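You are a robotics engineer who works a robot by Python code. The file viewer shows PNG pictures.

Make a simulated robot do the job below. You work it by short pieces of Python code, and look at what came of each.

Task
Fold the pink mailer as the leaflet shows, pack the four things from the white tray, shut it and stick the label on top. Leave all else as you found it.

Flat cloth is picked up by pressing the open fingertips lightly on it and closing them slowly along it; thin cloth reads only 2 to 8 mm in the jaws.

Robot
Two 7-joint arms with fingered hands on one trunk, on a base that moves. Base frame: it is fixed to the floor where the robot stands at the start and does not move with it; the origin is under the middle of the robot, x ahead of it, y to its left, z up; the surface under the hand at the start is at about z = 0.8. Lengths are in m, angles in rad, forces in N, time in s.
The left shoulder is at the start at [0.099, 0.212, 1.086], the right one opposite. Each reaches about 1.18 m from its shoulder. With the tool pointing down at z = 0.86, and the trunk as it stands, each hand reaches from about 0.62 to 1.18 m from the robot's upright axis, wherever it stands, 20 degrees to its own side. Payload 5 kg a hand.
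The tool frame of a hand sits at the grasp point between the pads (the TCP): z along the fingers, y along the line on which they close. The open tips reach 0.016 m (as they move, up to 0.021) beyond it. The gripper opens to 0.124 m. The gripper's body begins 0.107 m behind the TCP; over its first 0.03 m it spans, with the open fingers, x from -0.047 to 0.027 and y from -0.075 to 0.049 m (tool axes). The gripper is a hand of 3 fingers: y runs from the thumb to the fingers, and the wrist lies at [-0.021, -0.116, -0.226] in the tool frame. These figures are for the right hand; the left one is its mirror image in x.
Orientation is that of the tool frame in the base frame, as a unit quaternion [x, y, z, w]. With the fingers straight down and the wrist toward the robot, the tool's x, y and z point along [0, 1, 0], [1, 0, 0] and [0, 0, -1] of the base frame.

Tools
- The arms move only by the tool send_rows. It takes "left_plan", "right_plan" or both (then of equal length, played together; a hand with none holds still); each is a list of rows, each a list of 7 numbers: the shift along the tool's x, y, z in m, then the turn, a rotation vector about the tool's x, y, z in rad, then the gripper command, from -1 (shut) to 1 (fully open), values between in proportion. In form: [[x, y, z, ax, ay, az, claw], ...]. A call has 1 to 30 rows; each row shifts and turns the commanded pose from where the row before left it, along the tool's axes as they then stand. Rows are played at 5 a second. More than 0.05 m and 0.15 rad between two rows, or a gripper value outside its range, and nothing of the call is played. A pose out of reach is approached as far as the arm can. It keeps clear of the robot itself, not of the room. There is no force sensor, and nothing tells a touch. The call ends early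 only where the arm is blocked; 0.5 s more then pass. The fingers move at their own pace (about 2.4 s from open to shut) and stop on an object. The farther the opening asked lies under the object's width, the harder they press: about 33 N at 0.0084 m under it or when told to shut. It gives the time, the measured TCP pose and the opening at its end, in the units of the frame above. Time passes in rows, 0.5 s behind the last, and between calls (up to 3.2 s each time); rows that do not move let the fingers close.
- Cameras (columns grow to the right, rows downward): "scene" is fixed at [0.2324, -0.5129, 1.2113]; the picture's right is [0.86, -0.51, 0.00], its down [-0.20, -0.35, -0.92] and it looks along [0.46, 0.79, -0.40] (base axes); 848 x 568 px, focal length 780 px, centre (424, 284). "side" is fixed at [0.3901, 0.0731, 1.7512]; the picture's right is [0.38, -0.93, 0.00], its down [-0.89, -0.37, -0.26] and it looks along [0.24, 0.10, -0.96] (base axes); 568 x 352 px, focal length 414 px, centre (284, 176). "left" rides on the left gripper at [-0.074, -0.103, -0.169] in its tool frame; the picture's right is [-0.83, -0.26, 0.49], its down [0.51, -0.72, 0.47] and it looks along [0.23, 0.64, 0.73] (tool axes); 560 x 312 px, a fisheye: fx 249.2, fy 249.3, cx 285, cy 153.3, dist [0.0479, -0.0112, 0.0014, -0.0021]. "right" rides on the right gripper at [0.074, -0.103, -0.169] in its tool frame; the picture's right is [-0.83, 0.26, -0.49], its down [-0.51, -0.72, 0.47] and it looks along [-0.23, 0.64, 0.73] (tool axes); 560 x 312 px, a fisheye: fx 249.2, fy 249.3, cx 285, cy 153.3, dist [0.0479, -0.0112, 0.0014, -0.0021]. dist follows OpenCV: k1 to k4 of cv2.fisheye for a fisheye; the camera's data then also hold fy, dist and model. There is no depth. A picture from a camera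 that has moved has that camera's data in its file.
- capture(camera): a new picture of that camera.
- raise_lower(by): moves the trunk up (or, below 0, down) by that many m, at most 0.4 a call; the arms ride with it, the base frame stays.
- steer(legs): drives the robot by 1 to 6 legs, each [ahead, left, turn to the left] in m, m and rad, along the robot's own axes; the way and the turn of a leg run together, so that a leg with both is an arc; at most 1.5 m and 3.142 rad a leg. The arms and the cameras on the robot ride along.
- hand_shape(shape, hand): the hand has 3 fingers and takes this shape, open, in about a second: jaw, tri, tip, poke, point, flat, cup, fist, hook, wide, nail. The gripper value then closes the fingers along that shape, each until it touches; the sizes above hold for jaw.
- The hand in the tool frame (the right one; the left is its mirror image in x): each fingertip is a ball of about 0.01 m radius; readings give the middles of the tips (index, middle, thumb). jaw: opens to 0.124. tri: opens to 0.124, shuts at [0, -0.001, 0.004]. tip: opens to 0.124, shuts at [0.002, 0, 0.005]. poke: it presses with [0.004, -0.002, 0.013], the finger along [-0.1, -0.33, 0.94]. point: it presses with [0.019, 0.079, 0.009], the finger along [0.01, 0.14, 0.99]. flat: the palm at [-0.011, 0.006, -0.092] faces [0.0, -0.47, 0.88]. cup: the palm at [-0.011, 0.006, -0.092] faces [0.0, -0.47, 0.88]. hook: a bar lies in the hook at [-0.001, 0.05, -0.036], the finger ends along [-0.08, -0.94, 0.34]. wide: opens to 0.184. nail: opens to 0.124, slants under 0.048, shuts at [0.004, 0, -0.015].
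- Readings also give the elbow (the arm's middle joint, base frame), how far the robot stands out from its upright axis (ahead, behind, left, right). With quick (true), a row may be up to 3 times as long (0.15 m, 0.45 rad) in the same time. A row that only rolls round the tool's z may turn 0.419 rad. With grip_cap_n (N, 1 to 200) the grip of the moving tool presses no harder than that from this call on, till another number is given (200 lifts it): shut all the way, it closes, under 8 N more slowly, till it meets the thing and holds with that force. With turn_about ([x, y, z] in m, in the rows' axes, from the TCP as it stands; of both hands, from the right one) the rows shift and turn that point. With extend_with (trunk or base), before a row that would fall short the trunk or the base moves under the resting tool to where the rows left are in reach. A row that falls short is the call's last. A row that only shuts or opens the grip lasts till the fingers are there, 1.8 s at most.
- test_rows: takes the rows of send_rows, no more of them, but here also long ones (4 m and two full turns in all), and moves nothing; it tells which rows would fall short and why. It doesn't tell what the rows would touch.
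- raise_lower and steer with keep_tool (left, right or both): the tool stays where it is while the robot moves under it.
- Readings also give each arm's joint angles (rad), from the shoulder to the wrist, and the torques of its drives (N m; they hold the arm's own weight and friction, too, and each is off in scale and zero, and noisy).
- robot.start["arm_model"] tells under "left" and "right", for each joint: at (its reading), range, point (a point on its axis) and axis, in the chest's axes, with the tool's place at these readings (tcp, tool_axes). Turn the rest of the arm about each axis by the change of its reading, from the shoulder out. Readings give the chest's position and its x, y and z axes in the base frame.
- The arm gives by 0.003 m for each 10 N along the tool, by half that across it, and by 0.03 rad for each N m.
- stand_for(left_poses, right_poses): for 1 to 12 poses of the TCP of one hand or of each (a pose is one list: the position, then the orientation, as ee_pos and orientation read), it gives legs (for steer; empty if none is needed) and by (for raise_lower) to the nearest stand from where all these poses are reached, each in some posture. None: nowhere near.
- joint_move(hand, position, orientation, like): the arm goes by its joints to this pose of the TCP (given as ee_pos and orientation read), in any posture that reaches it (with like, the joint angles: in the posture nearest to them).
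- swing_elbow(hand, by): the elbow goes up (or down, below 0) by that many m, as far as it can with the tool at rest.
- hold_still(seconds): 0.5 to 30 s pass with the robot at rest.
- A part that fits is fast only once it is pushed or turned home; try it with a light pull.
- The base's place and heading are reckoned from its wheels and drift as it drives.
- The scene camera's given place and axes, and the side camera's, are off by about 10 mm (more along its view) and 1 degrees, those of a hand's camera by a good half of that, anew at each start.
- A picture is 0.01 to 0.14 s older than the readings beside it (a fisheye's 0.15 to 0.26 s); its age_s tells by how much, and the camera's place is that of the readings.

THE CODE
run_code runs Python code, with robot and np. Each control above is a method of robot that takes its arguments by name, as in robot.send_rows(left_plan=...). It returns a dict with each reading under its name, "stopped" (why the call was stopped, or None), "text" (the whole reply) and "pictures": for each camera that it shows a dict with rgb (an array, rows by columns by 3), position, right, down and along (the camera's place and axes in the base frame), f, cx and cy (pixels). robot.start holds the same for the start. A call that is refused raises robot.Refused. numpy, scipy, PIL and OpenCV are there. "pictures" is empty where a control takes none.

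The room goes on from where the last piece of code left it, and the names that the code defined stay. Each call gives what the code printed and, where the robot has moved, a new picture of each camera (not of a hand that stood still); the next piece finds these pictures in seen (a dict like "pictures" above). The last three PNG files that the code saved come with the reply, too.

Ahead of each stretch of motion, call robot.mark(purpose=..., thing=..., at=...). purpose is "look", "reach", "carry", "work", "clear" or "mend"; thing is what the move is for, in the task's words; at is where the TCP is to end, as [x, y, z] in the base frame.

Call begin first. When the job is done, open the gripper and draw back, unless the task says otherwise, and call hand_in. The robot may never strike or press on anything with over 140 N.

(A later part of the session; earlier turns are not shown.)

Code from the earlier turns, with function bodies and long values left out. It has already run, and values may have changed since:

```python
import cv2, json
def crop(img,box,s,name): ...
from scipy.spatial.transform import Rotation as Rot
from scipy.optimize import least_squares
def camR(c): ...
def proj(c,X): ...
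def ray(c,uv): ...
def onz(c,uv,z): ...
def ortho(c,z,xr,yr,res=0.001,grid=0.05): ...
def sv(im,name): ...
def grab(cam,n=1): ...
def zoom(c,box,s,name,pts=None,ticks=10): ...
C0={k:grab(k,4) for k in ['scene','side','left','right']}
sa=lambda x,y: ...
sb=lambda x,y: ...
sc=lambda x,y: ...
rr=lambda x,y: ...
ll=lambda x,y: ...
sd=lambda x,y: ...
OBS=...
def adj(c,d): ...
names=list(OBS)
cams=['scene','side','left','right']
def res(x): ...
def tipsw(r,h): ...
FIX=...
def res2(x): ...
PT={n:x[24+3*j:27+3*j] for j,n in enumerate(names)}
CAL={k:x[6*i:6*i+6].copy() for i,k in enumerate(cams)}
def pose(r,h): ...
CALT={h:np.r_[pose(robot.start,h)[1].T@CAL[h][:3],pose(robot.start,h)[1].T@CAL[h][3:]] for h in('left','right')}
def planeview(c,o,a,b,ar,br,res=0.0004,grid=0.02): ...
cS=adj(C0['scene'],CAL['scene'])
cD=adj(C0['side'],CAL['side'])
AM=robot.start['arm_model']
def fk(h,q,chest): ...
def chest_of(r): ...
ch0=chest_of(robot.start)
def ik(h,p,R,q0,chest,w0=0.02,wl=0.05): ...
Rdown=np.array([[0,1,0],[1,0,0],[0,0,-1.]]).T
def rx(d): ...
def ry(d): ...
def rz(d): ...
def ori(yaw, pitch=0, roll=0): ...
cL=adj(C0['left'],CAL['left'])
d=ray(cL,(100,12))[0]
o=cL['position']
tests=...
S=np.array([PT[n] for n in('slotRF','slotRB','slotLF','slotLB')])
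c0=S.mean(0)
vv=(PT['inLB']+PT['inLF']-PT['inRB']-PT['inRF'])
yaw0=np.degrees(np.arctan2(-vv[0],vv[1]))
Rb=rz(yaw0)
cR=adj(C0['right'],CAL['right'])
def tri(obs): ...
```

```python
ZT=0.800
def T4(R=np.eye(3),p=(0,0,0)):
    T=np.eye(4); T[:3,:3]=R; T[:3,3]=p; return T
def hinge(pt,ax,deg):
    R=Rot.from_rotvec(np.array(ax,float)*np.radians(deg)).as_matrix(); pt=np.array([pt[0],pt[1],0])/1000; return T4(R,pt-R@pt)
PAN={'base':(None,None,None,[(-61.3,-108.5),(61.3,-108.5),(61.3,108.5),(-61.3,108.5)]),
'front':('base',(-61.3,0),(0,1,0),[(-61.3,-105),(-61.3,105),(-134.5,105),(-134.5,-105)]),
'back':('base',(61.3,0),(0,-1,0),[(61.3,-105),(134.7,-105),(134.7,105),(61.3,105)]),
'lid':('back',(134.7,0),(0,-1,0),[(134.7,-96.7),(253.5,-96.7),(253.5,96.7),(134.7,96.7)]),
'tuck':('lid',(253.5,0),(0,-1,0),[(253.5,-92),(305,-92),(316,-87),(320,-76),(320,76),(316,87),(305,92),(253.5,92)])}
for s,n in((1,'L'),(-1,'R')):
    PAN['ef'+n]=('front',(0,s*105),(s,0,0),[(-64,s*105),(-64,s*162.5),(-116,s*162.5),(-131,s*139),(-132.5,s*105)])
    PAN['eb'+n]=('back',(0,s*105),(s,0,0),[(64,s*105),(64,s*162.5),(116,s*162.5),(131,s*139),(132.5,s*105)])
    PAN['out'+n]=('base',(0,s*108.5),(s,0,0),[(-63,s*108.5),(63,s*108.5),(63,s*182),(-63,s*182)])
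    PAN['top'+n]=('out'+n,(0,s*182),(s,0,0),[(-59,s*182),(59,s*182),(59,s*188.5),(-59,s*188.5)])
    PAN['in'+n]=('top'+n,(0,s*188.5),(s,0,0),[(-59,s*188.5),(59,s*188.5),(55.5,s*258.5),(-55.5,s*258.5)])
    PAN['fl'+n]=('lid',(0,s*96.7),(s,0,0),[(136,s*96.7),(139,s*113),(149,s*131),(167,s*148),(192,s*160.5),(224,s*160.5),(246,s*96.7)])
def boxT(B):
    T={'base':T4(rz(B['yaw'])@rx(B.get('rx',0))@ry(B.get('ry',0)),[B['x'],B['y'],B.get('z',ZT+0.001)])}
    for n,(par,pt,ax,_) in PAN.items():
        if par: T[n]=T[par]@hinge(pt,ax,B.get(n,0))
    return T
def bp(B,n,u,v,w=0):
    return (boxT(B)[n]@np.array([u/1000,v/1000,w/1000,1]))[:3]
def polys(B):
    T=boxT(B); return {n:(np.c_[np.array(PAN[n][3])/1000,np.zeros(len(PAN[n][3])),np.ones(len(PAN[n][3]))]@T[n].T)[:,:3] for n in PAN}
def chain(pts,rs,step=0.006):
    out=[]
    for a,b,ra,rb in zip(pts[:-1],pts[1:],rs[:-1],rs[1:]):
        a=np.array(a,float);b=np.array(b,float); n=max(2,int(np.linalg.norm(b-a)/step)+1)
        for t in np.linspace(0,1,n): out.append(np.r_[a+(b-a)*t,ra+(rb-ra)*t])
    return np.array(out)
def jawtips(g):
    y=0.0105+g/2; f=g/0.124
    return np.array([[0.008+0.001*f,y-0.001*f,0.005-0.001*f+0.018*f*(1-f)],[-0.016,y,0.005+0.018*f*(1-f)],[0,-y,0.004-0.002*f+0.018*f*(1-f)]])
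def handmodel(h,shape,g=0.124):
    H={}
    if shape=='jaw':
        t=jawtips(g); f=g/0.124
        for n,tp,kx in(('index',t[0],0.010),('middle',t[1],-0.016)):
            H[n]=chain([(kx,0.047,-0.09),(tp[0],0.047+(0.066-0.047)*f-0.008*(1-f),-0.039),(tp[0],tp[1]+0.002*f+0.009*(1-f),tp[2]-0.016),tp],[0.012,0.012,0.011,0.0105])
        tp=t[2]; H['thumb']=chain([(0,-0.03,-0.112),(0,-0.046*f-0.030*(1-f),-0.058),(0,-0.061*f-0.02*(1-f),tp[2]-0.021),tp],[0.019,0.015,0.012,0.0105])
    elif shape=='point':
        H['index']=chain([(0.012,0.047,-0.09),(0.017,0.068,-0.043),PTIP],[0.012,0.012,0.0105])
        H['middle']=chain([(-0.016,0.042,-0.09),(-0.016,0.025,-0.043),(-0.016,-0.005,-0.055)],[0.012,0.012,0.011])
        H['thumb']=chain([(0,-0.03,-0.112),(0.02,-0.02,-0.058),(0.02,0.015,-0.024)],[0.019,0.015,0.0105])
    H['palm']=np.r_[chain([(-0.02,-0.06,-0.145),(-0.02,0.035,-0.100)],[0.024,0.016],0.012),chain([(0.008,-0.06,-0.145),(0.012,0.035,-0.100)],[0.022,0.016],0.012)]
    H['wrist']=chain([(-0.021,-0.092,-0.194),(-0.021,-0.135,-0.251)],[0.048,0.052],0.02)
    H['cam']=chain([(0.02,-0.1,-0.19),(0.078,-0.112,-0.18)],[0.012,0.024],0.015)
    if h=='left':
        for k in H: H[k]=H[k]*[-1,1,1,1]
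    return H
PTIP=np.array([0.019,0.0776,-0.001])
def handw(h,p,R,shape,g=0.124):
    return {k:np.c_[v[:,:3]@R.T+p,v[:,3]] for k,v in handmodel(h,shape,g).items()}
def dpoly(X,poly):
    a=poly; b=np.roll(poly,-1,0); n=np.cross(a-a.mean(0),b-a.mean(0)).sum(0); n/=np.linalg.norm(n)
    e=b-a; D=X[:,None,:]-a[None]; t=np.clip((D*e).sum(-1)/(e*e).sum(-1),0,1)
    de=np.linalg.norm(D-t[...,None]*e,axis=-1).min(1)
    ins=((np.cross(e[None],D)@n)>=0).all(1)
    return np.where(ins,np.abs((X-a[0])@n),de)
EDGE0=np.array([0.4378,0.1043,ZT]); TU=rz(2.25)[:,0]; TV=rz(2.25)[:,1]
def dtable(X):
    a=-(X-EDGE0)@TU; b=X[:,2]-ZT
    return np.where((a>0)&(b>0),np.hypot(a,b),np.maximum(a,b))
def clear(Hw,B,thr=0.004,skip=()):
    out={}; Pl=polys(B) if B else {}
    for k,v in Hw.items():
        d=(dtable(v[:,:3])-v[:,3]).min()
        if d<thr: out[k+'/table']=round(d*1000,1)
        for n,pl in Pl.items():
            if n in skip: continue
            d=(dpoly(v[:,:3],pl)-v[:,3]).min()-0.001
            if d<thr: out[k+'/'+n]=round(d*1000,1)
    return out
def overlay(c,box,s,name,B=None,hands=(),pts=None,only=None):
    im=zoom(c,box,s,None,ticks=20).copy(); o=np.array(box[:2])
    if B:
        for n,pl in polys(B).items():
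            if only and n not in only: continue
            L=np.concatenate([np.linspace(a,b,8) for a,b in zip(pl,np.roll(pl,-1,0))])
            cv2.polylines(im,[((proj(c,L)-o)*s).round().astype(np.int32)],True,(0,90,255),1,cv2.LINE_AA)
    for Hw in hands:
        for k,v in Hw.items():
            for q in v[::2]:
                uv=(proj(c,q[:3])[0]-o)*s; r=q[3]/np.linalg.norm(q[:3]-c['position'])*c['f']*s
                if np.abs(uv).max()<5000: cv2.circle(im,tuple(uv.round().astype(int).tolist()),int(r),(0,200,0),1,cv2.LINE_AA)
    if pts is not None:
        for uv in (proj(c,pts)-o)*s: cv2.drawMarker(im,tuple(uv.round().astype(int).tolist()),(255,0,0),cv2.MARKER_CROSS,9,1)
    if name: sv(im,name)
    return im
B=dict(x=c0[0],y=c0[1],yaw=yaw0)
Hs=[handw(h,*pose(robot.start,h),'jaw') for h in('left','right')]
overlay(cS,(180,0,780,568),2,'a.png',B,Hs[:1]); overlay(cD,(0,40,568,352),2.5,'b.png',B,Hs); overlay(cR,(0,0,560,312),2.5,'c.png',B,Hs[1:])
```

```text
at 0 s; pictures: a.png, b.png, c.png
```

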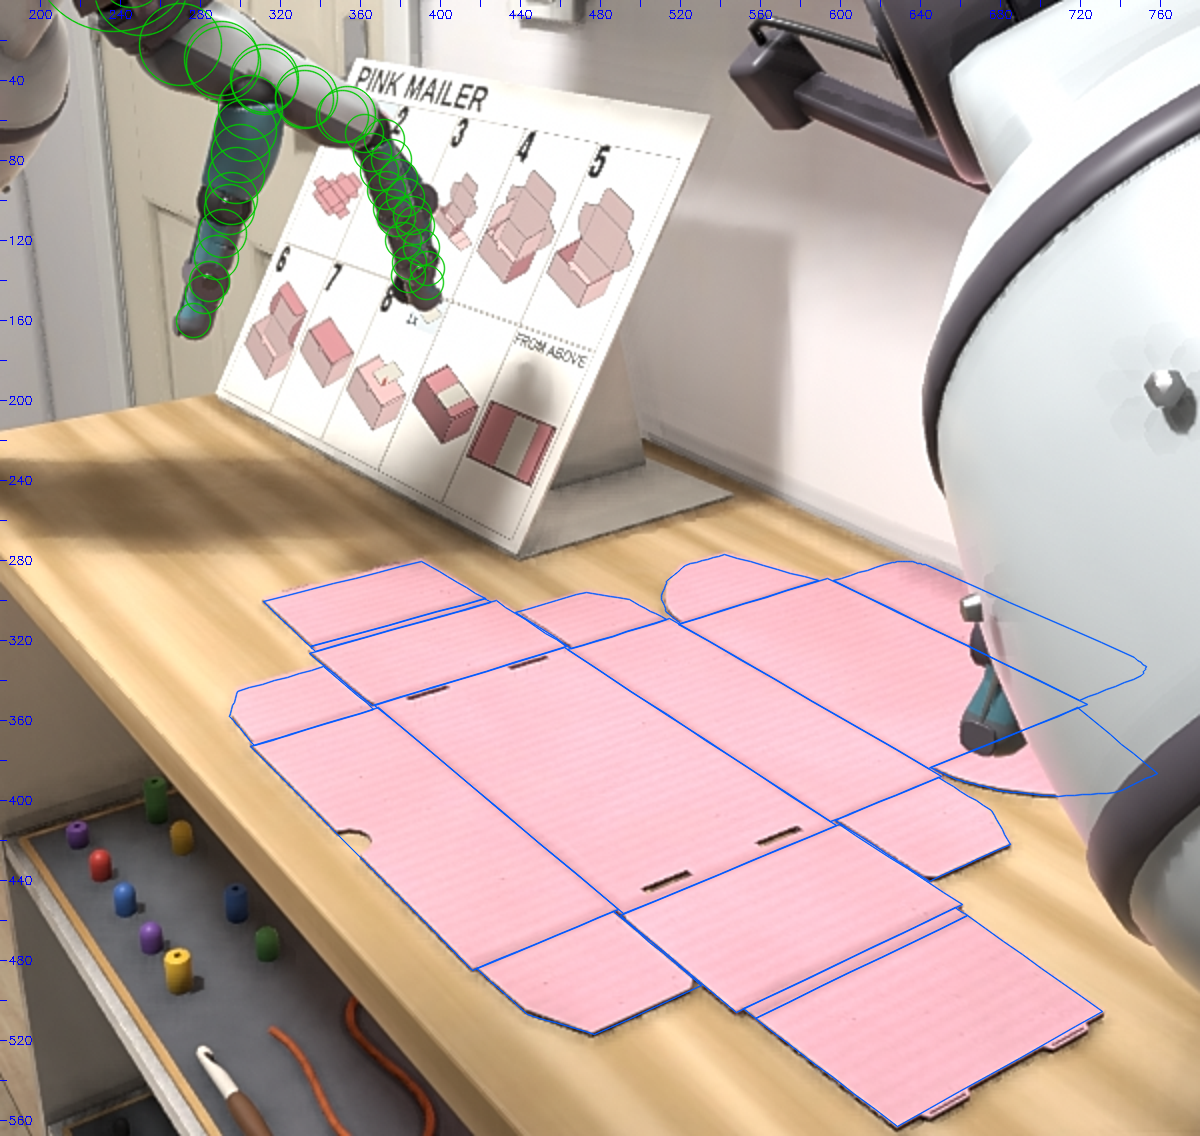

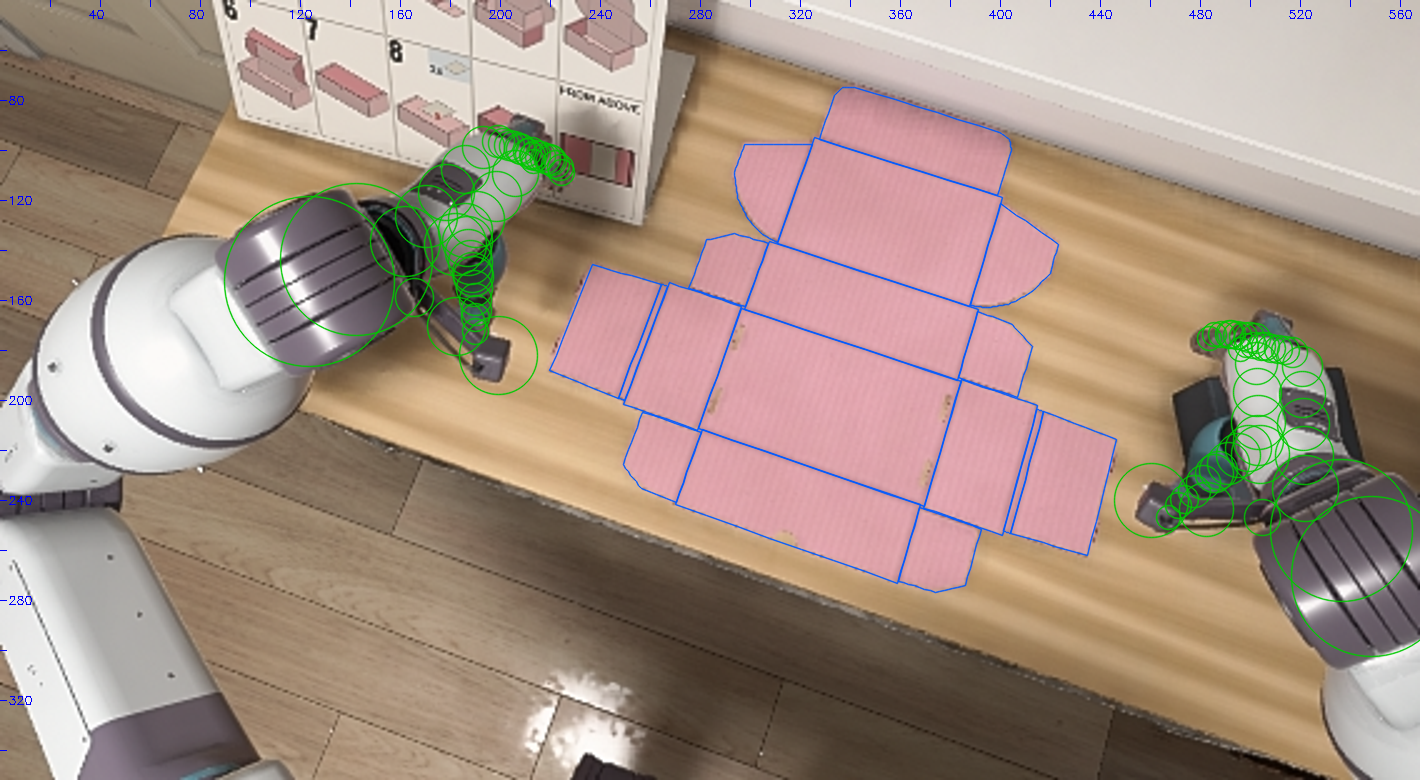

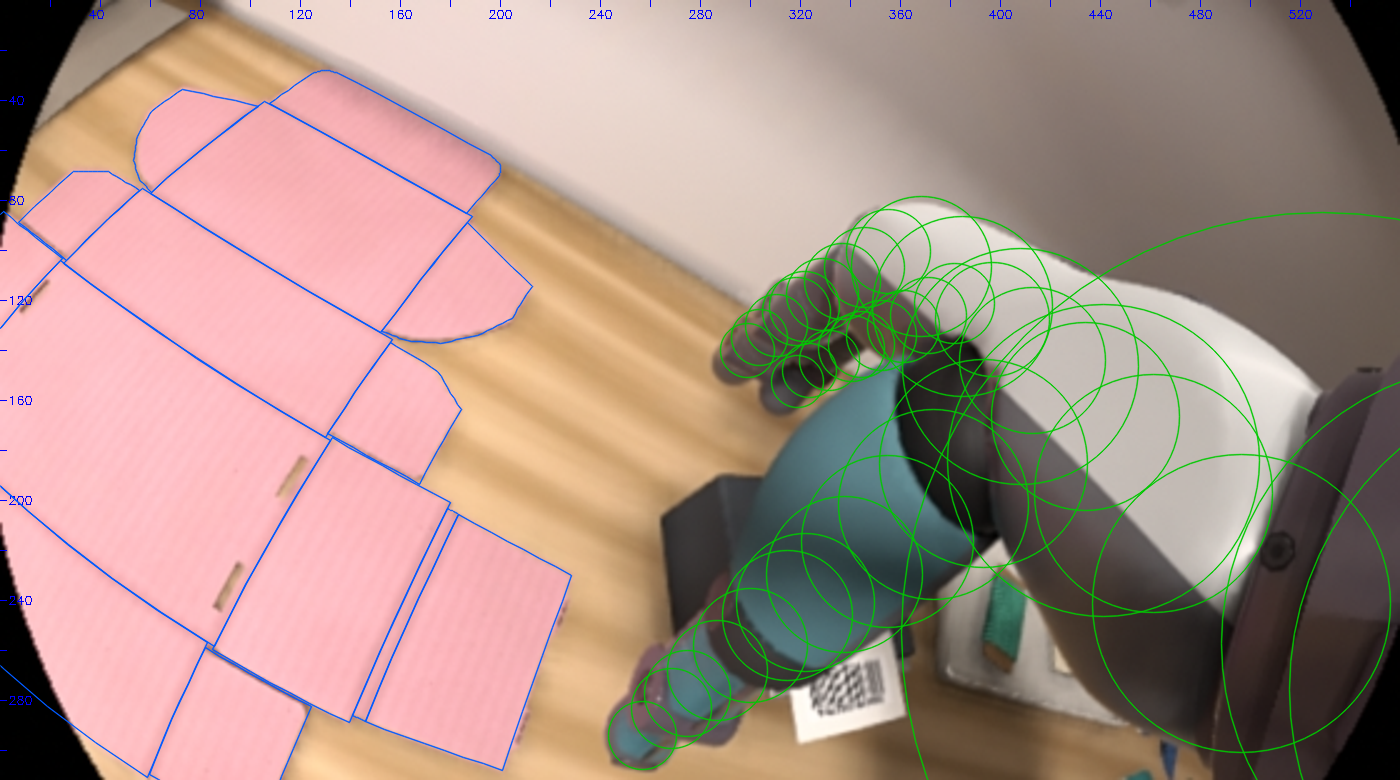

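```python
def unit(a): a=np.asarray(a,float); return a/np.linalg.norm(a)
def frame_from(at,bt,aw,bw):
    # rotation taking tool vector at -> aw exactly and bt as near as possible to bw
    def F(a,b):
        a=unit(a); b=unit(np.asarray(b,float)-a*np.dot(a,b)); return np.c_[a,b,np.cross(a,b)]
    return F(aw,bw)@F(at,bt).T
def mir(h,v): v=np.array(v,float); v[...,0]*=(-1 if h=='left' else 1); return v
def holdpose(h,Pth,Pf,lean,finger=0):
    # thumb and one finger on two world points; lean (deg) about their line, + = wrist toward the right of the thumb->finger line
    d=np.linalg.norm(Pf-Pth)
    gs=np.linspace(0,0.124,249); g=gs[np.argmin([abs(np.linalg.norm(jawtips(g)[finger]-jawtips(g)[2])-d) for g in gs])]
    t=mir(h,jawtips(g)); a=unit(Pf-Pth)
    zw=Rot.from_rotvec(a*np.radians(lean)).apply([0,0,-1.])
    R=frame_from(t[finger]-t[2],[0,0,1],a,zw)
    return (Pth+Pf)/2-R@(t[finger]+t[2])/2,R,g
FDIR=unit([0.01,0.14,0.99])
def pointR(h,az,slope,sup):
    # finger azimuth (deg, 0=+x), slope below horizontal, sup: 0 = thumb side up (gun), +=palm up, -90=palm down
    fw=rz(az)@np.array([np.cos(np.radians(slope)),0,-np.sin(np.radians(slope))])
    s=np.radians(sup); return frame_from(mir(h,FDIR),mir(h,[np.cos(s),-np.sin(s),0]),fw,[0,0,1])
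def pointP(h,tip,R): return np.asarray(tip)-R@mir(h,PTIP)
B1=dict(B); sh=-0.148*Rb[:,0]; B1['x']+=sh[0]; B1['y']+=sh[1]
chb=(ch0[0]+[-0.2,0,0],ch0[1]); qL=np.array(AM['left']['at'])
for lean in(25,35,45):
    p,R,g=holdpose('left',bp(B1,'base',-48,80,11.5),bp(B1,'base',5,-10,11.5),lean)
    q,ep,er,pts=ik('left',p,R,qL,chb); print(lean,g,p,np.round(q,2),ep,er,pts[3],pts[5])
    Hw=handw('left',p,R,'jaw',g)
    for a in(110,120,130,140): print('   ',a,clear(Hw,dict(B1,back=a),0.002))
def seesaw(Bx,al):
    E=EDGE0+TV*np.dot(np.array([Bx['x'],Bx['y'],ZT])-EDGE0,TV); Rr=Rot.from_rotvec(-TV*np.radians(al)).as_matrix()
    c=E+Rr@(np.array([Bx['x'],Bx['y'],ZT+0.001])-E); return dict(Bx,x=c[0],y=c[1],z=c[2],ry=-al),E,Rr
for az,sl,sup in((92,25,30),(92,25,15),(100,25,30),(80,25,30),(92,30,10)):
    R=pointR('right',az,sl,sup); print(az,sl,sup)
    Bs,E,Rr=seesaw(B1,16); Bs['back']=-18
    tip=bp(B1,'base',112,-96,12); p=pointP('right',tip,R); q,ep,er,pts=ik('right',p,R,qL,chb)
    print('  ',np.round(q,2),round(ep,4),pts[3],pts[5],clear(handw('right',p,R,'point'),Bs))
    for a in(30,60,90,125):
        Bx=dict(B1,back=a); p=pointP('right',bp(Bx,'back',118,-96,-11.5),R); q,ep,er,pts=ik('right',p,R,q,chb)
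        print('  ',a,np.round(q,2),round(ep,4),clear(handw('right',p,R,'point'),Bx))
```

```text
25 0.0835 [0.4388 0.071  0.8211] [ 1.47  0.75 -0.91  2.36  0.64 -1.47  0.2 ] 8.437263521982544e-06 2.5381479663006793e-05 [0.1877 0.518  0.8566] [0.3025 0.1262 1.0286]
    110 {'index/table': np.float64(2.0), 'index/base': np.float64(-0.0), 'thumb/base': np.float64(-0.0)}
    120 {'index/table': np.float64(2.0), 'index/base': np.float64(-0.0), 'middle/back': np.float64(1.5), 'middle/lid': np.float64(-1.4), 'thumb/base': np.float64(-0.0), 'palm/lid': np.float64(-3.9)}
    130 {'index/table': np.float64(2.0), 'index/base': np.float64(-0.0), 'index/lid': np.float64(-3.2), 'middle/back': np.float64(-10.1), 'middle/lid': np.float64(-12.3), 'thumb/base': np.float64(-0.0), 'palm/lid': np.float64(-18.9), 'palm/tuck': np.float64(-15.4), 'wrist/tuck': np.float64(-23.2)}
    140 {'index/table': np.float64(2.0), 'index/base': np.float64(-0.0), 'index/back': np.float64(-1.7), 'index/lid': np.float64(-12.1), 'middle/back': np.float64(-10.8), 'middle/lid': np.float64(-2.3), 'thumb/base': np.float64(-0.0), 'thumb/lid': np.float64(-18.5), 'thumb/tuck': np.float64(-12.7), 'palm/lid': np.float64(-14.7), 'palm/tuck': np.float64(-22.1), 'wrist/tuck': np.float64(-13.6)}
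35 0.0835 [0.4376 0.0702 0.8211] [ 1.47  0.74 -1.    2.42  0.43 -1.5   0.19] 1.314747398866635e-05 3.203985796443365e-05 [0.1908 0.5123 0.853 ] [0.2721 0.1064 1.0109]
    110 {'index/table': np.float64(2.0), 'index/base': np.float64(-0.0), 'thumb/base': np.float64(-0.0)}
    120 {'index/table': np.float64(2.0), 'index/base': np.float64(-0.0), 'thumb/base': np.float64(-0.0)}
    130 {'index/table': np.float64(2.0), 'index/base': np.float64(-0.0), 'middle/back': np.float64(-5.1), 'middle/lid': np.float64(-10.6), 'thumb/base': np.float64(-0.0), 'palm/lid': np.float64(-13.9), 'palm/tuck': np.float64(0.9)}
    140 {'index/table': np.float64(2.0), 'index/base': np.float64(-0.0), 'index/lid': np.float64(-12.5), 'middle/back': np.float64(-11.5), 'middle/lid': np.float64(-7.1), 'thumb/base': np.float64(-0.0), 'thumb/lid': np.float64(-3.7), 'thumb/tuck': np.float64(-3.6), 'palm/lid': np.float64(-13.0), 'palm/tuck': np.float64(-23.9), 'wrist/tuck': np.float64(-21.3)}
45 0.0835 [0.4363 0.0694 0.8208] [ 1.45  0.72 -1.07  2.45  0.2  -1.55  0.14] 1.7556218502345523e-05 3.0904007000268055e-05 [0.1889 0.502  0.8381] [0.2448 0.0885 0.9871]
    110 {'index/table': np.float64(2.0), 'index/base': np.float64(-0.0), 'thumb/base': np.float64(-0.0)}
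    120 {'index/table': np.float64(2.0), 'index/base': np.float64(-0.0), 'thumb/base': np.float64(-0.0)}
    130 {'index/table': np.float64(2.0), 'index/base': np.float64(-0.0), 'middle/back': np.float64(-0.3), 'middle/lid': np.float64(-0.8), 'thumb/base': np.float64(-0.0)}
    140 {'index/table': np.float64(2.0), 'index/base': np.float64(-0.0), 'middle/back': np.float64(-12.1), 'middle/lid': np.float64(-11.4), 'thumb/base': np.float64(-0.0), 'palm/lid': np.float64(-18.4), 'palm/tuck': np.float64(-12.8), 'wrist/tuck': np.float64(-4.2)}
92 25 30
   [ 1.06  0.55 -0.29  2.03  1.17 -1.33  1.41] 0.0 [ 0.1017 -0.453   0.7251] [ 0.4272 -0.2663  0.9607] {'index/table': np.float64(2.5), 'index/back': np.float64(-7.9), 'index/ebR': np.float64(-11.3), 'middle/ebR': np.float64(-6.8), 'middle/outR': np.float64(-8.3)}
   30 [ 1.1   0.62 -0.36  2.03  1.21 -1.27  1.44] 0.0 {'index/back': np.float64(-5.3), 'index/ebR': np.float64(-11.3)}
   60 [ 1.14  0.69 -0.4   2.08  1.25 -1.24  1.52] 0.0 {'index/back': np.float64(-3.9), 'index/ebR': np.float64(-12.5), 'index/flR': np.float64(2.2)}
   90 [ 1.14  0.76 -0.42  2.16  1.27 -1.21  1.58] 0.0 {'index/back': np.float64(-1.5), 'index/ebR': np.float64(-4.6), 'index/flR': np.float64(1.2)}
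   125 [ 1.09  0.82 -0.42  2.24  1.27 -1.16  1.63] 0.0 {'index/back': np.float64(-0.0), 'index/ebR': np.float64(1.3), 'thumb/flR': np.float64(-5.3)}
92 25 15
   [ 0.96  0.5  -0.21  2.02  1.19 -1.24  1.06] 0.0 [ 0.0701 -0.4346  0.698 ] [ 0.4212 -0.2843  0.9225] {'index/table': np.float64(2.5), 'index/back': np.float64(-7.6), 'index/ebR': np.float64(-11.1), 'middle/table': np.float64(2.3), 'middle/ebR': np.float64(-8.3), 'middle/outR': np.float64(-11.8), 'palm/inR': np.float64(-2.2)}
   30 [ 0.99  0.54 -0.25  2.01  1.22 -1.2   1.09] 0.0 {'index/back': np.float64(-5.1), 'index/ebR': np.float64(-11.6), 'middle/ebR': np.float64(3.7)}
   60 [ 1.01  0.6  -0.27  2.07  1.24 -1.18  1.16] 0.0 {'index/back': np.float64(-3.7), 'index/ebR': np.float64(-12.1), 'index/flR': np.float64(2.8)}
   90 [ 0.99  0.66 -0.27  2.15  1.25 -1.16  1.22] 0.0 {'index/back': np.float64(-1.4), 'index/ebR': np.float64(-4.8), 'index/flR': np.float64(2.5)}
   125 [ 0.93  0.72 -0.26  2.23  1.25 -1.12  1.26] 0.0 {'index/back': np.float64(-0.0), 'index/ebR': np.float64(1.2)}
100 25 30
   [ 1.11  0.59 -0.32  1.95  1.33 -1.35  1.26] 0.0 [ 0.1171 -0.4674  0.7445] [ 0.4582 -0.2852  0.9607] {'index/table': np.float64(2.5), 'index/back': np.float64(-7.9), 'index/ebR': np.float64(-11.4), 'middle/ebR': np.float64(-9.0), 'middle/outR': np.float64(-9.1)}
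   30 [ 1.16  0.65 -0.4   1.94  1.38 -1.28  1.28] 0.0 {'index/back': np.float64(-4.6), 'index/ebR': np.float64(-12.2), 'index/flR': np.float64(3.9)}
   60 [ 1.2   0.72 -0.44  2.    1.42 -1.24  1.34] 0.0 {'index/back': np.float64(-2.6), 'index/ebR': np.float64(-8.4), 'index/flR': np.float64(1.8)}
   90 [ 1.2   0.79 -0.46  2.07  1.45 -1.2   1.4 ] 0.0 {'index/back': np.float64(-0.1), 'index/ebR': np.float64(-0.3)}
   125 [ 1.15  0.86 -0.46  2.16  1.45 -1.15  1.44] 0.0 {'index/back': np.float64(-0.0), 'index/ebR': np.float64(1.9), 'thumb/flR': np.float64(-11.8)}
80 25 30
   [ 1.    0.47 -0.27  2.15  0.9  -1.36  1.63] 0.0 [ 0.0851 -0.4187  0.6961] [ 0.3864 -0.2304  0.9607] {'index/table': np.float64(2.5), 'index/back': np.float64(-8.1), 'index/ebR': np.float64(-11.2), 'middle/ebR': np.float64(-0.5), 'middle/outR': np.float64(-6.0), 'middle/topR': np.float64(0.5), 'middle/inR': np.float64(3.6), 'palm/outR': np.float64(2.2), 'palm/topR': np.float64(1.7), 'palm/inR': np.float64(1.8)}
   30 [ 1.04  0.54 -0.33  2.14  0.93 -1.3   1.68] 0.0 {'index/back': np.float64(-6.5), 'index/ebR': np.float64(-11.2)}
   60 [ 1.08  0.61 -0.37  2.19  0.97 -1.29  1.77] 0.0 {'index/back': np.float64(-5.9), 'index/ebR': np.float64(-12.2), 'index/flR': np.float64(3.5)}
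   90 [ 1.08  0.68 -0.4   2.27  0.98 -1.27  1.85] 0.0 {'index/back': np.float64(-3.8), 'index/ebR': np.float64(-10.2), 'index/flR': np.float64(-1.2)}
   125 [ 1.04  0.73 -0.4   2.35  0.97 -1.25  1.9 ] 0.0 {'index/back': np.float64(-0.2), 'index/ebR': np.float64(-0.5), 'index/flR': np.float64(0.8), 'thumb/lid': np.float64(-2.5), 'thumb/flR': np.float64(-3.3), 'palm/flR': np.float64(1.7)}
92 30 10
   [ 0.98  0.52 -0.23  2.02  1.17 -1.23  0.99] 0.0 [ 0.0752 -0.4442  0.706 ] [ 0.4213 -0.281   0.9294] {'index/table': np.float64(2.5), 'index/back': np.float64(-8.6), 'index/ebR': np.float64(-12.1), 'middle/table': np.float64(3.1), 'middle/ebR': np.float64(-9.5), 'middle/outR': np.float64(-11.6), 'thumb/outR': np.float64(4.0)}
   30 [ 1.01  0.57 -0.28  2.02  1.19 -1.2   1.01] 0.0 {'index/back': np.float64(-5.9), 'index/ebR': np.float64(-12.3), 'middle/ebR': np.float64(3.3)}
   60 [ 1.03  0.63 -0.3   2.08  1.21 -1.18  1.09] 0.0 {'index/back': np.float64(-4.2), 'index/ebR': np.float64(-12.3), 'index/flR': np.float64(0.8)}
   90 [ 1.02  0.69 -0.3   2.15  1.23 -1.16  1.15] 0.0 {'index/back': np.float64(-1.5), 'index/ebR': np.float64(-4.1), 'index/flR': np.float64(-0.8)}
   125 [ 0.95  0.74 -0.29  2.23  1.23 -1.12  1.19] 0.0 {'index/back': np.float64(-0.0), 'index/ebR': np.float64(1.5)}
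at 0 s; pictures: none, as the robot has not moved
```

```python
print('holder',tri([(cD,(469,197)),(cR,(264.5,207))]),tri([(cD,(487,190)),(cR,(288,190))]))
robot.mark(purpose='reach',thing='pink mailer',at=[0.594,0.324,0.974])
r=robot.steer(legs=[[-0.27,0,0]],keep_tool='left')
print(r['text'])
```

```text
holder (array([ 0.7463, -0.256 ,  0.78  ]), [0.1, 0.1]) (array([ 0.7496, -0.2608,  0.8524]), [1.5, 2.1])
time: 6.0
left_ee_pos: [0.5878, 0.3241, 0.9737]
left_orientation: [0.707, 0.707, 0.0, -0.002]
left_grip_width: 0.1235
left_shape: jaw
left_fingertips: [[-0.0092, 0.0711, 0.0039], [0.0159, 0.0722, 0.0054], [-0.0004, -0.0726, 0.002]]
left_joint angles: [1.682, 0.712, -0.503, 1.669, 0.806, -1.695, 0.445]
left_joint torques: [37.59, 10.47, 17.54, 7.42, -0.42, 1.36, 0.02]
left_elbow: [0.1642, 0.5125, 0.9273]
right_ee_pos: [0.3842, -0.2172, 0.959]
right_orientation: [0.707, 0.707, 0.0, 0.001]
right_grip_width: 0.1238
right_shape: jaw
right_fingertips: [[0.0093, 0.0711, 0.0041], [-0.0157, 0.0721, 0.005], [0.0001, -0.072, 0.0012]]
right_joint angles: [1.676, 0.929, -0.684, 2.269, -2.145, 1.801, -2.169]
right_joint torques: [44.54, 9.68, 15.74, 1.21, -0.55, -0.55, -0.02]
right_elbow: [0.1041, -0.5808, 0.9578]
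trunk travel left (down, up): [-0.275, 0.289]
robot x, y, heading: [-0.2765, -0.0016, 0.002]
stands out: [0.96, 0.297, 0.607, 0.674]
chest position: [-0.1926, 0.0006, 1.0971]
chest axes: [[0.8071, 0.0001, -0.5904], [-0.0001, 1.0, 0.0], [0.5904, 0.0001, 0.8071]]
at 6 s; pictures: scene, right, left, side
```

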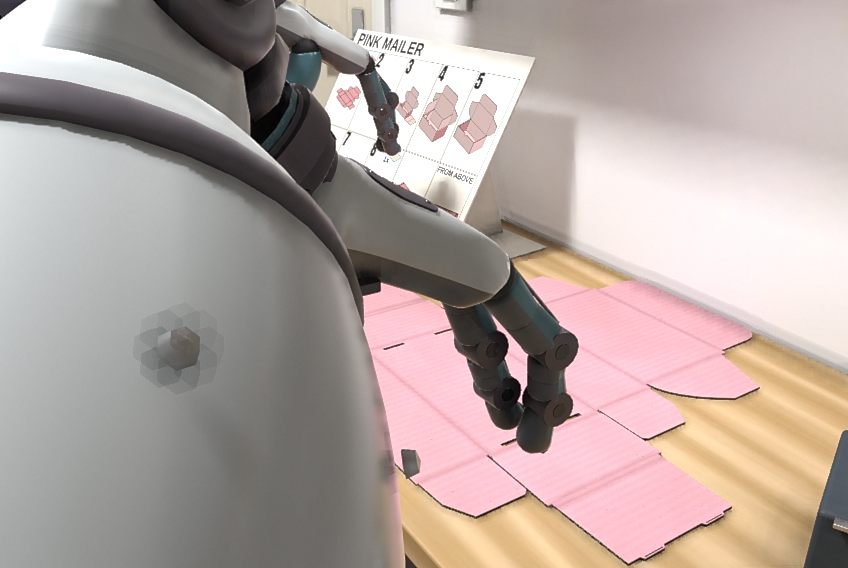

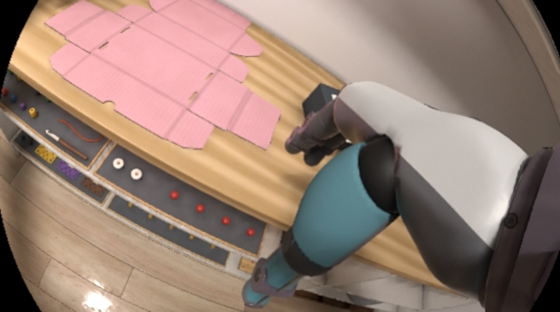

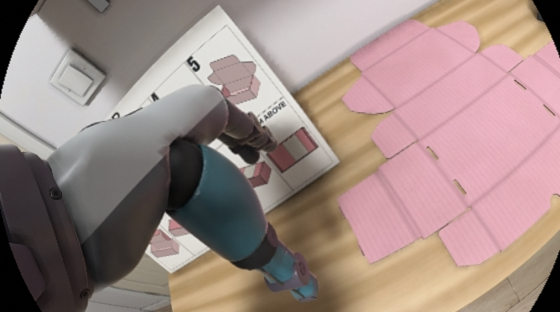

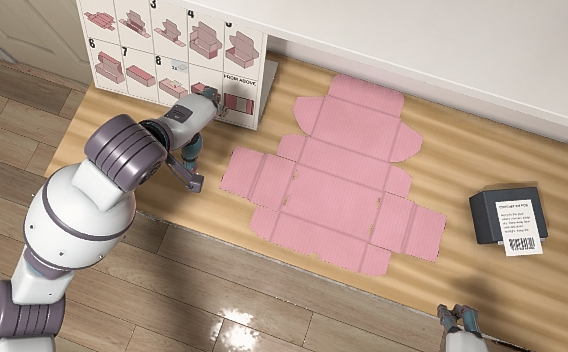

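```python
r1=r
C1={k:grab(k,3) for k in cams}
zoom(C1['right'],(30,0,330,170),5,'a.png')
zoom(C1['scene'],(380,300,800,568),3.5,'b.png')
zoom(C1['side'],(420,170,568,352),7,'c.png')
print(tipsw(r1,'right'))
```

```text
[[ 0.4553 -0.2079  0.955 ]
 [ 0.4563 -0.2329  0.9541]
 [ 0.3122 -0.2171  0.9577]]
at 6 s; pictures: a.png, b.png, c.png
```

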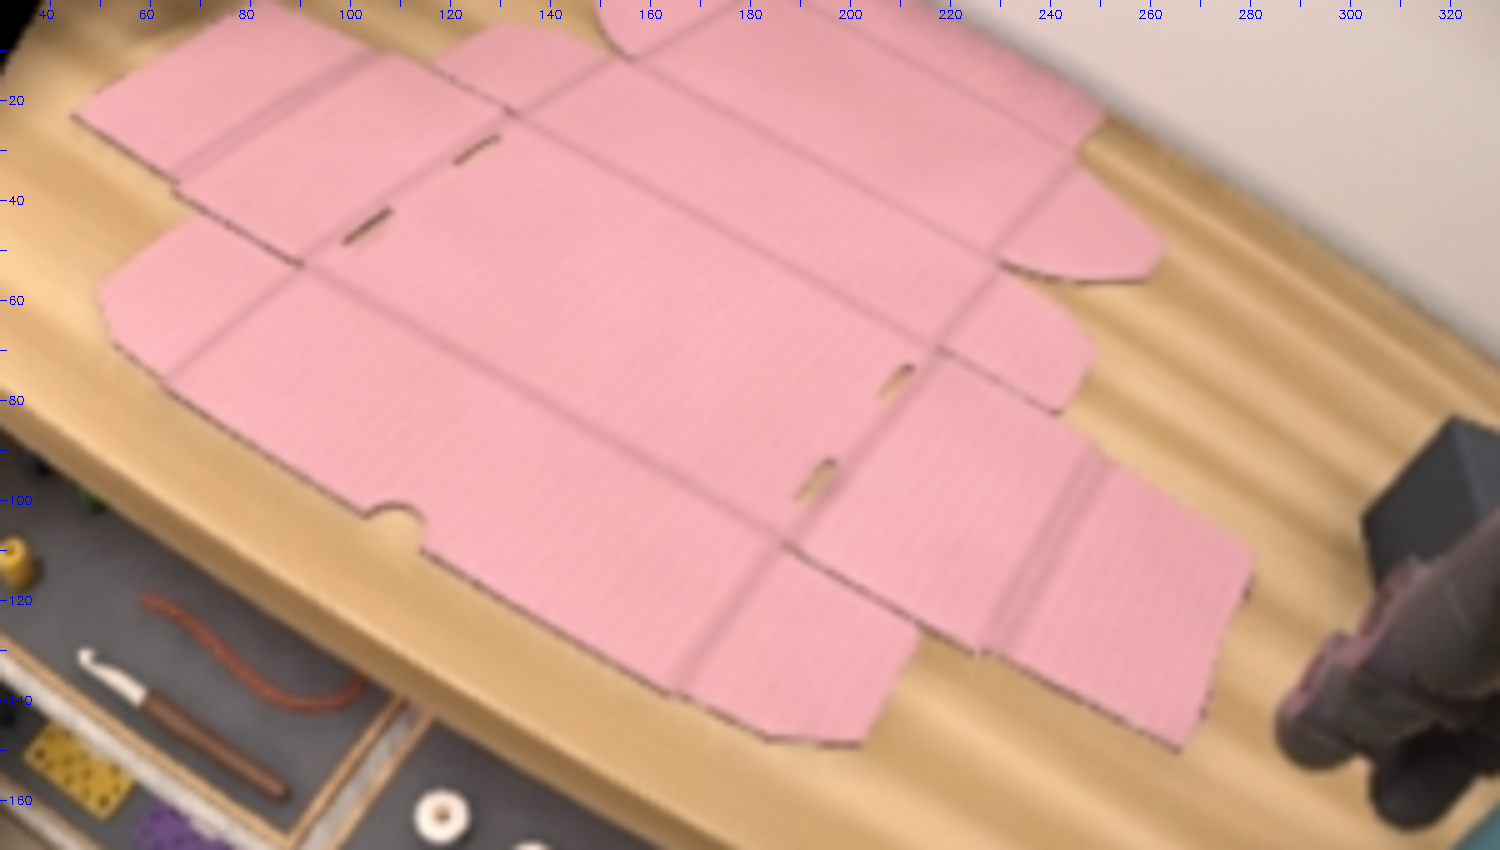

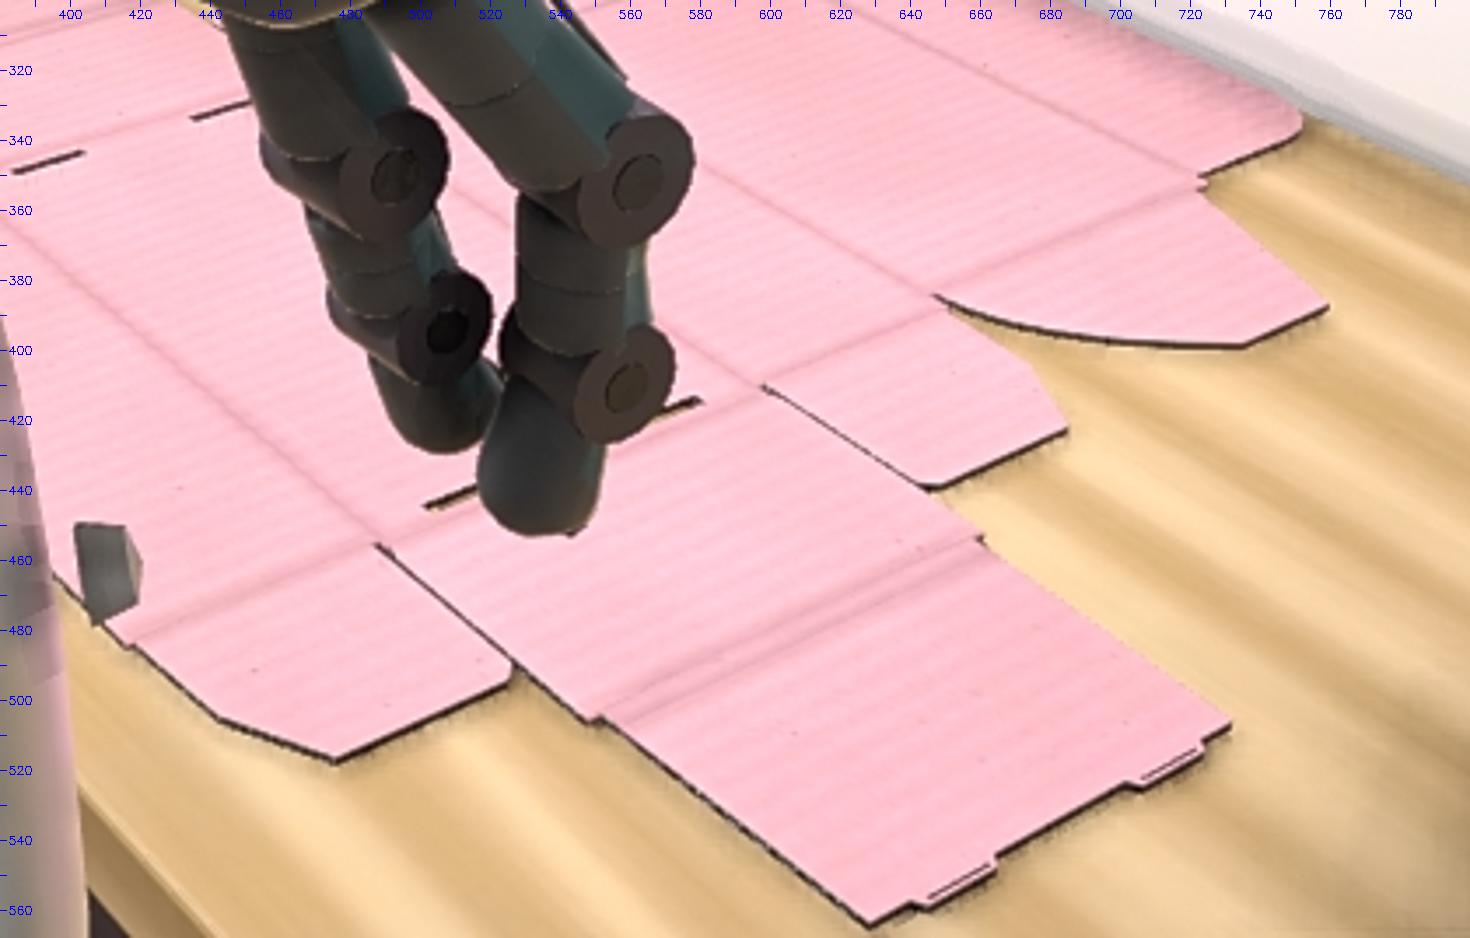

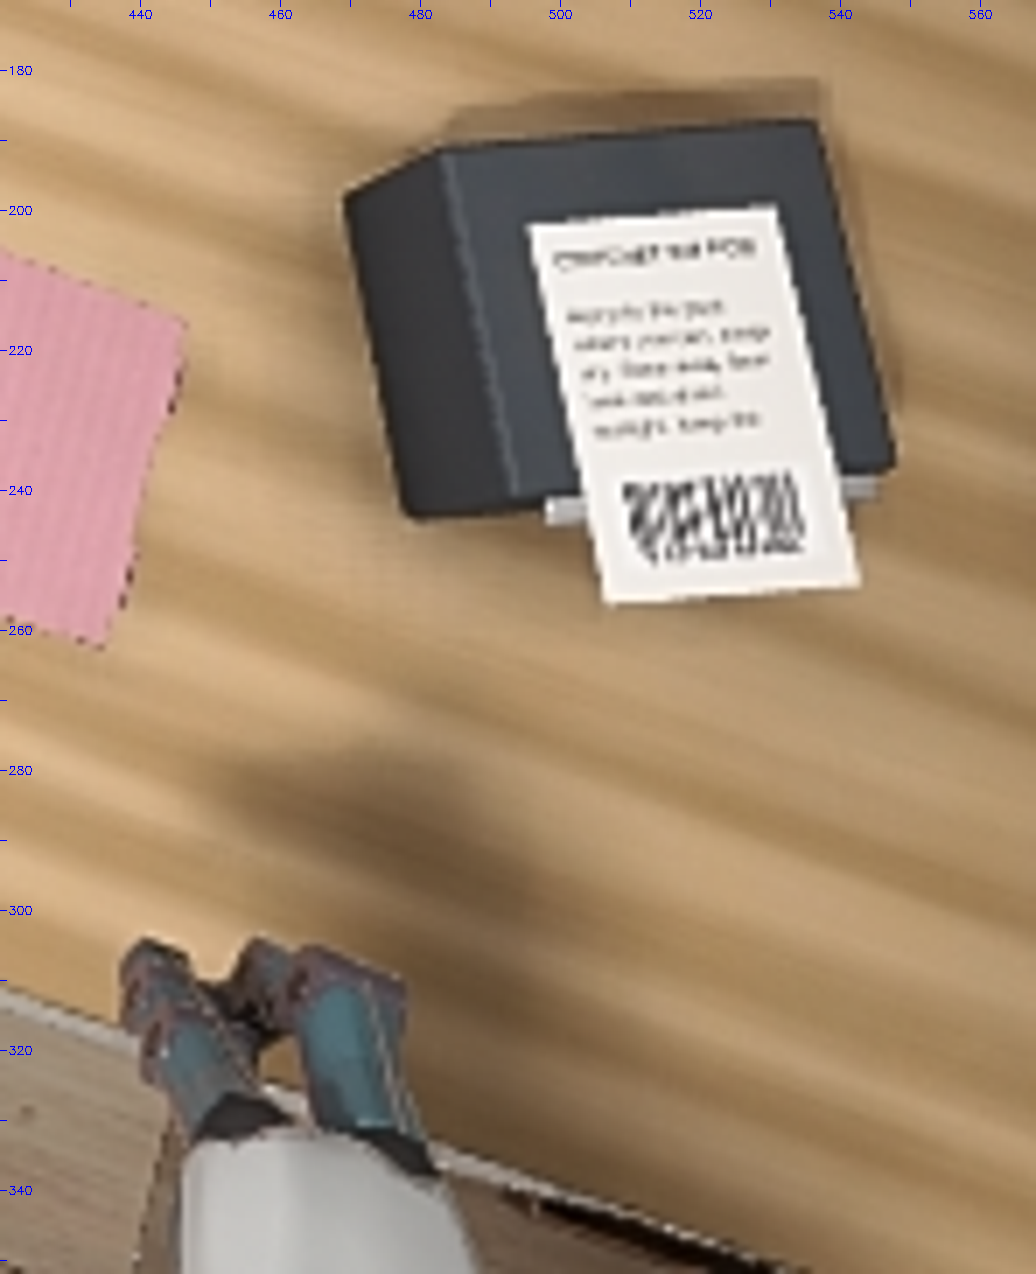

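```python
r2_=lambda x,y:(30+x/5,y/5); s2_=lambda x,y:(380+x/3.5,300+y/3.5)
O2={'slotRF':r2_(816,481),'slotRB':r2_(897,382),'slotLF':r2_(369,228),'slotLB':r2_(478,151),'inRB':r2_(1256,552),'inRF':r2_(1181,746),'inLF':r2_(72,114),'flapR':r2_(1168,241),'earRB':r2_(1097,351),'earRF':r2_(863,741),'earLF':r2_(98,289),'outLF':r2_(170,189),'outRF':r2_(979,653),'lidL':r2_(637,58),'lidR':r2_(997,262)}
OBS['flapR']['scene']=s2_(1329,304); OBS['tuckR']['scene']=s2_(1198,175)
def adjT(c,r,h,d):
    R=pose(r,h)[1]; return adj(c,np.r_[R@d[:3],R@d[3:]])
def mv(c,D):
    c=dict(c); R=rz(np.degrees(D[2])); c['position']=R@np.asarray(c['position'])+[D[0],D[1],0]
    for k in('right','down','along'): c[k]=R@np.asarray(c[k])
    return c
TR1=tipsw(r1,'right'); TL1=tipsw(r1,'left')
def build(x):
    D=x[24:27]
    cs={'scene':mv(adj(C0['scene'],x[0:6]),D),'side':mv(adj(C0['side'],x[6:12]),D),'left':mv(adjT(C0['left'],robot.start,'left',x[12:18]),D),'right':mv(adjT(C0['right'],robot.start,'right',x[18:24]),D)}
    return cs,adjT(C1['left'],r1,'left',x[12:18]),adjT(C1['right'],r1,'right',x[18:24]),D
def res3(x):
    cs,l1,r1c,D=build(x); r=[]
    for i in range(4):
        s=1 if i<2 else 0.6; r+=list(x[6*i:6*i+3]/(0.007*s))+list(x[6*i+3:6*i+6]/(0.011*s))
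    for j,n in enumerate(names):
        X=np.r_[x[28+2*j:30+2*j],x[27]-(0.001 if n=='leaf' else 0)]
        for k,uv in OBS[n].items(): r+=list((proj(cs[k],X)[0]-uv)/0.5)
        if n in O2: r+=list((proj(r1c,X)[0]-O2[n])/0.6)
        if 'left' in OBS[n]: r+=list((proj(l1,X)[0]-OBS[n]['left'])/0.8)
    Rd=rz(np.degrees(D[2]))
    for k,X,uv in FIX: r+=list((proj(cs[k],Rd@X+[D[0],D[1],0])[0]-uv)/0.9)
    r+=list((proj(cs['scene'],TR1[1])[0]-(534.3,434.6))/1.5)+list((proj(cs['scene'],TR1[0])[0]-(507.1,412.9))/1.5)
    return np.array(r)
x3=np.r_[CAL['scene'],CAL['side'],CALT['left'],CALT['right'],-0.006,0,0,0.802,np.concatenate([PT[n][:2] for n in names])]
so=least_squares(res3,x3); x3=so.x; print(so.cost,len(so.fun)); print(x3[:24].reshape(4,6),x3[24:28]); print(so.fun[-20:])
PT={n:np.r_[x3[28+2*j:30+2*j],x3[27]] for j,n in enumerate(names)}
CAL={'scene':x3[:6],'side':x3[6:12]}; CALT={'left':x3[12:18],'right':x3[18:24]}; DR=x3[24:27].copy()
ST={'r':r1}
def cam(k,n=2):
    c=grab(k,n)
    return mv(adj(c,CAL[k]),DR) if k in CAL else adjT(c,ST['r'],k,CALT[k])
c0=np.mean([PT[n] for n in('slotRF','slotRB','slotLF','slotLB')],0)
vv=(PT['inLB']+PT['inLF']-PT['inRB']-PT['inRF']); yaw0=np.degrees(np.arctan2(-vv[0],vv[1])); Rb=rz(yaw0); print(c0,yaw0)
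for n in PT: print(n,np.round((PT[n]-c0)@Rb*1000,1)[:2],end='; ')
cS=cam('scene'); cD=cam('side'); cR=cam('right')
B=dict(x=c0[0],y=c0[1],yaw=yaw0)
sv(planeview(cR,c0-[0,0,0.0017],-Rb[:,1],-Rb[:,0],(-0.3,0.5),(-0.1,0.22),0.0006),'a.png')
sv(planeview(cD,c0-[0,0,0.0017],-Rb[:,1],-Rb[:,0],(-0.3,0.5),(-0.25,0.22),0.0006),'b.png')
```

```text
45.71788673115439 258
[[ 0.0017  0.0048 -0.0112 -0.0012  0.0024  0.0067]
 [-0.001  -0.0026 -0.0044  0.0026  0.0044 -0.0046]
 [-0.0004 -0.0009 -0.003   0.0059  0.0028  0.0031]
 [-0.0031  0.0043 -0.0013 -0.0086  0.0019 -0.0023]] [-0.005   0.0004 -0.0011  0.8025]
[-1.3617 -1.7403 -0.1973 -0.3058 -0.0567  1.1249 -0.668   0.6103  0.9392 -1.907   0.1115  0.2472  0.9189 -0.2708 -0.7412 -0.4744  0.1114  1.12   -0.7448
  0.1934]
[0.6047 0.0433 0.8025] 2.527864802349338
slotRF [ -32.4 -101.7]; slotRB [  32.1 -101.8]; slotLF [-32.2 101.8]; slotLB [ 32.5 101.8]; inRB [  55.  -258.5]; inRF [ -55.8 -258.6]; inLB [ 54.9 257.9]; inLF [-55.7 257.2]; flapL [224.7 160.8]; flapR [ 223.8 -160.4]; earRB [ 115.3 -162.1]; earRF [-116.5 -162.1]; earLF [-116.   161.7]; outRB [  62.2 -181.6]; outRF [ -63.2 -182.3]; outLB [ 62.3 181.3]; outLF [-62.6 181.8]; lidL [136.5  97.1]; lidR [135.9 -98. ]; leaf [108.6 226. ]; tuckL [255.6  92.4]; tuckR [255.7 -92.4];
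at 6 s; pictures: a.png, b.png
```

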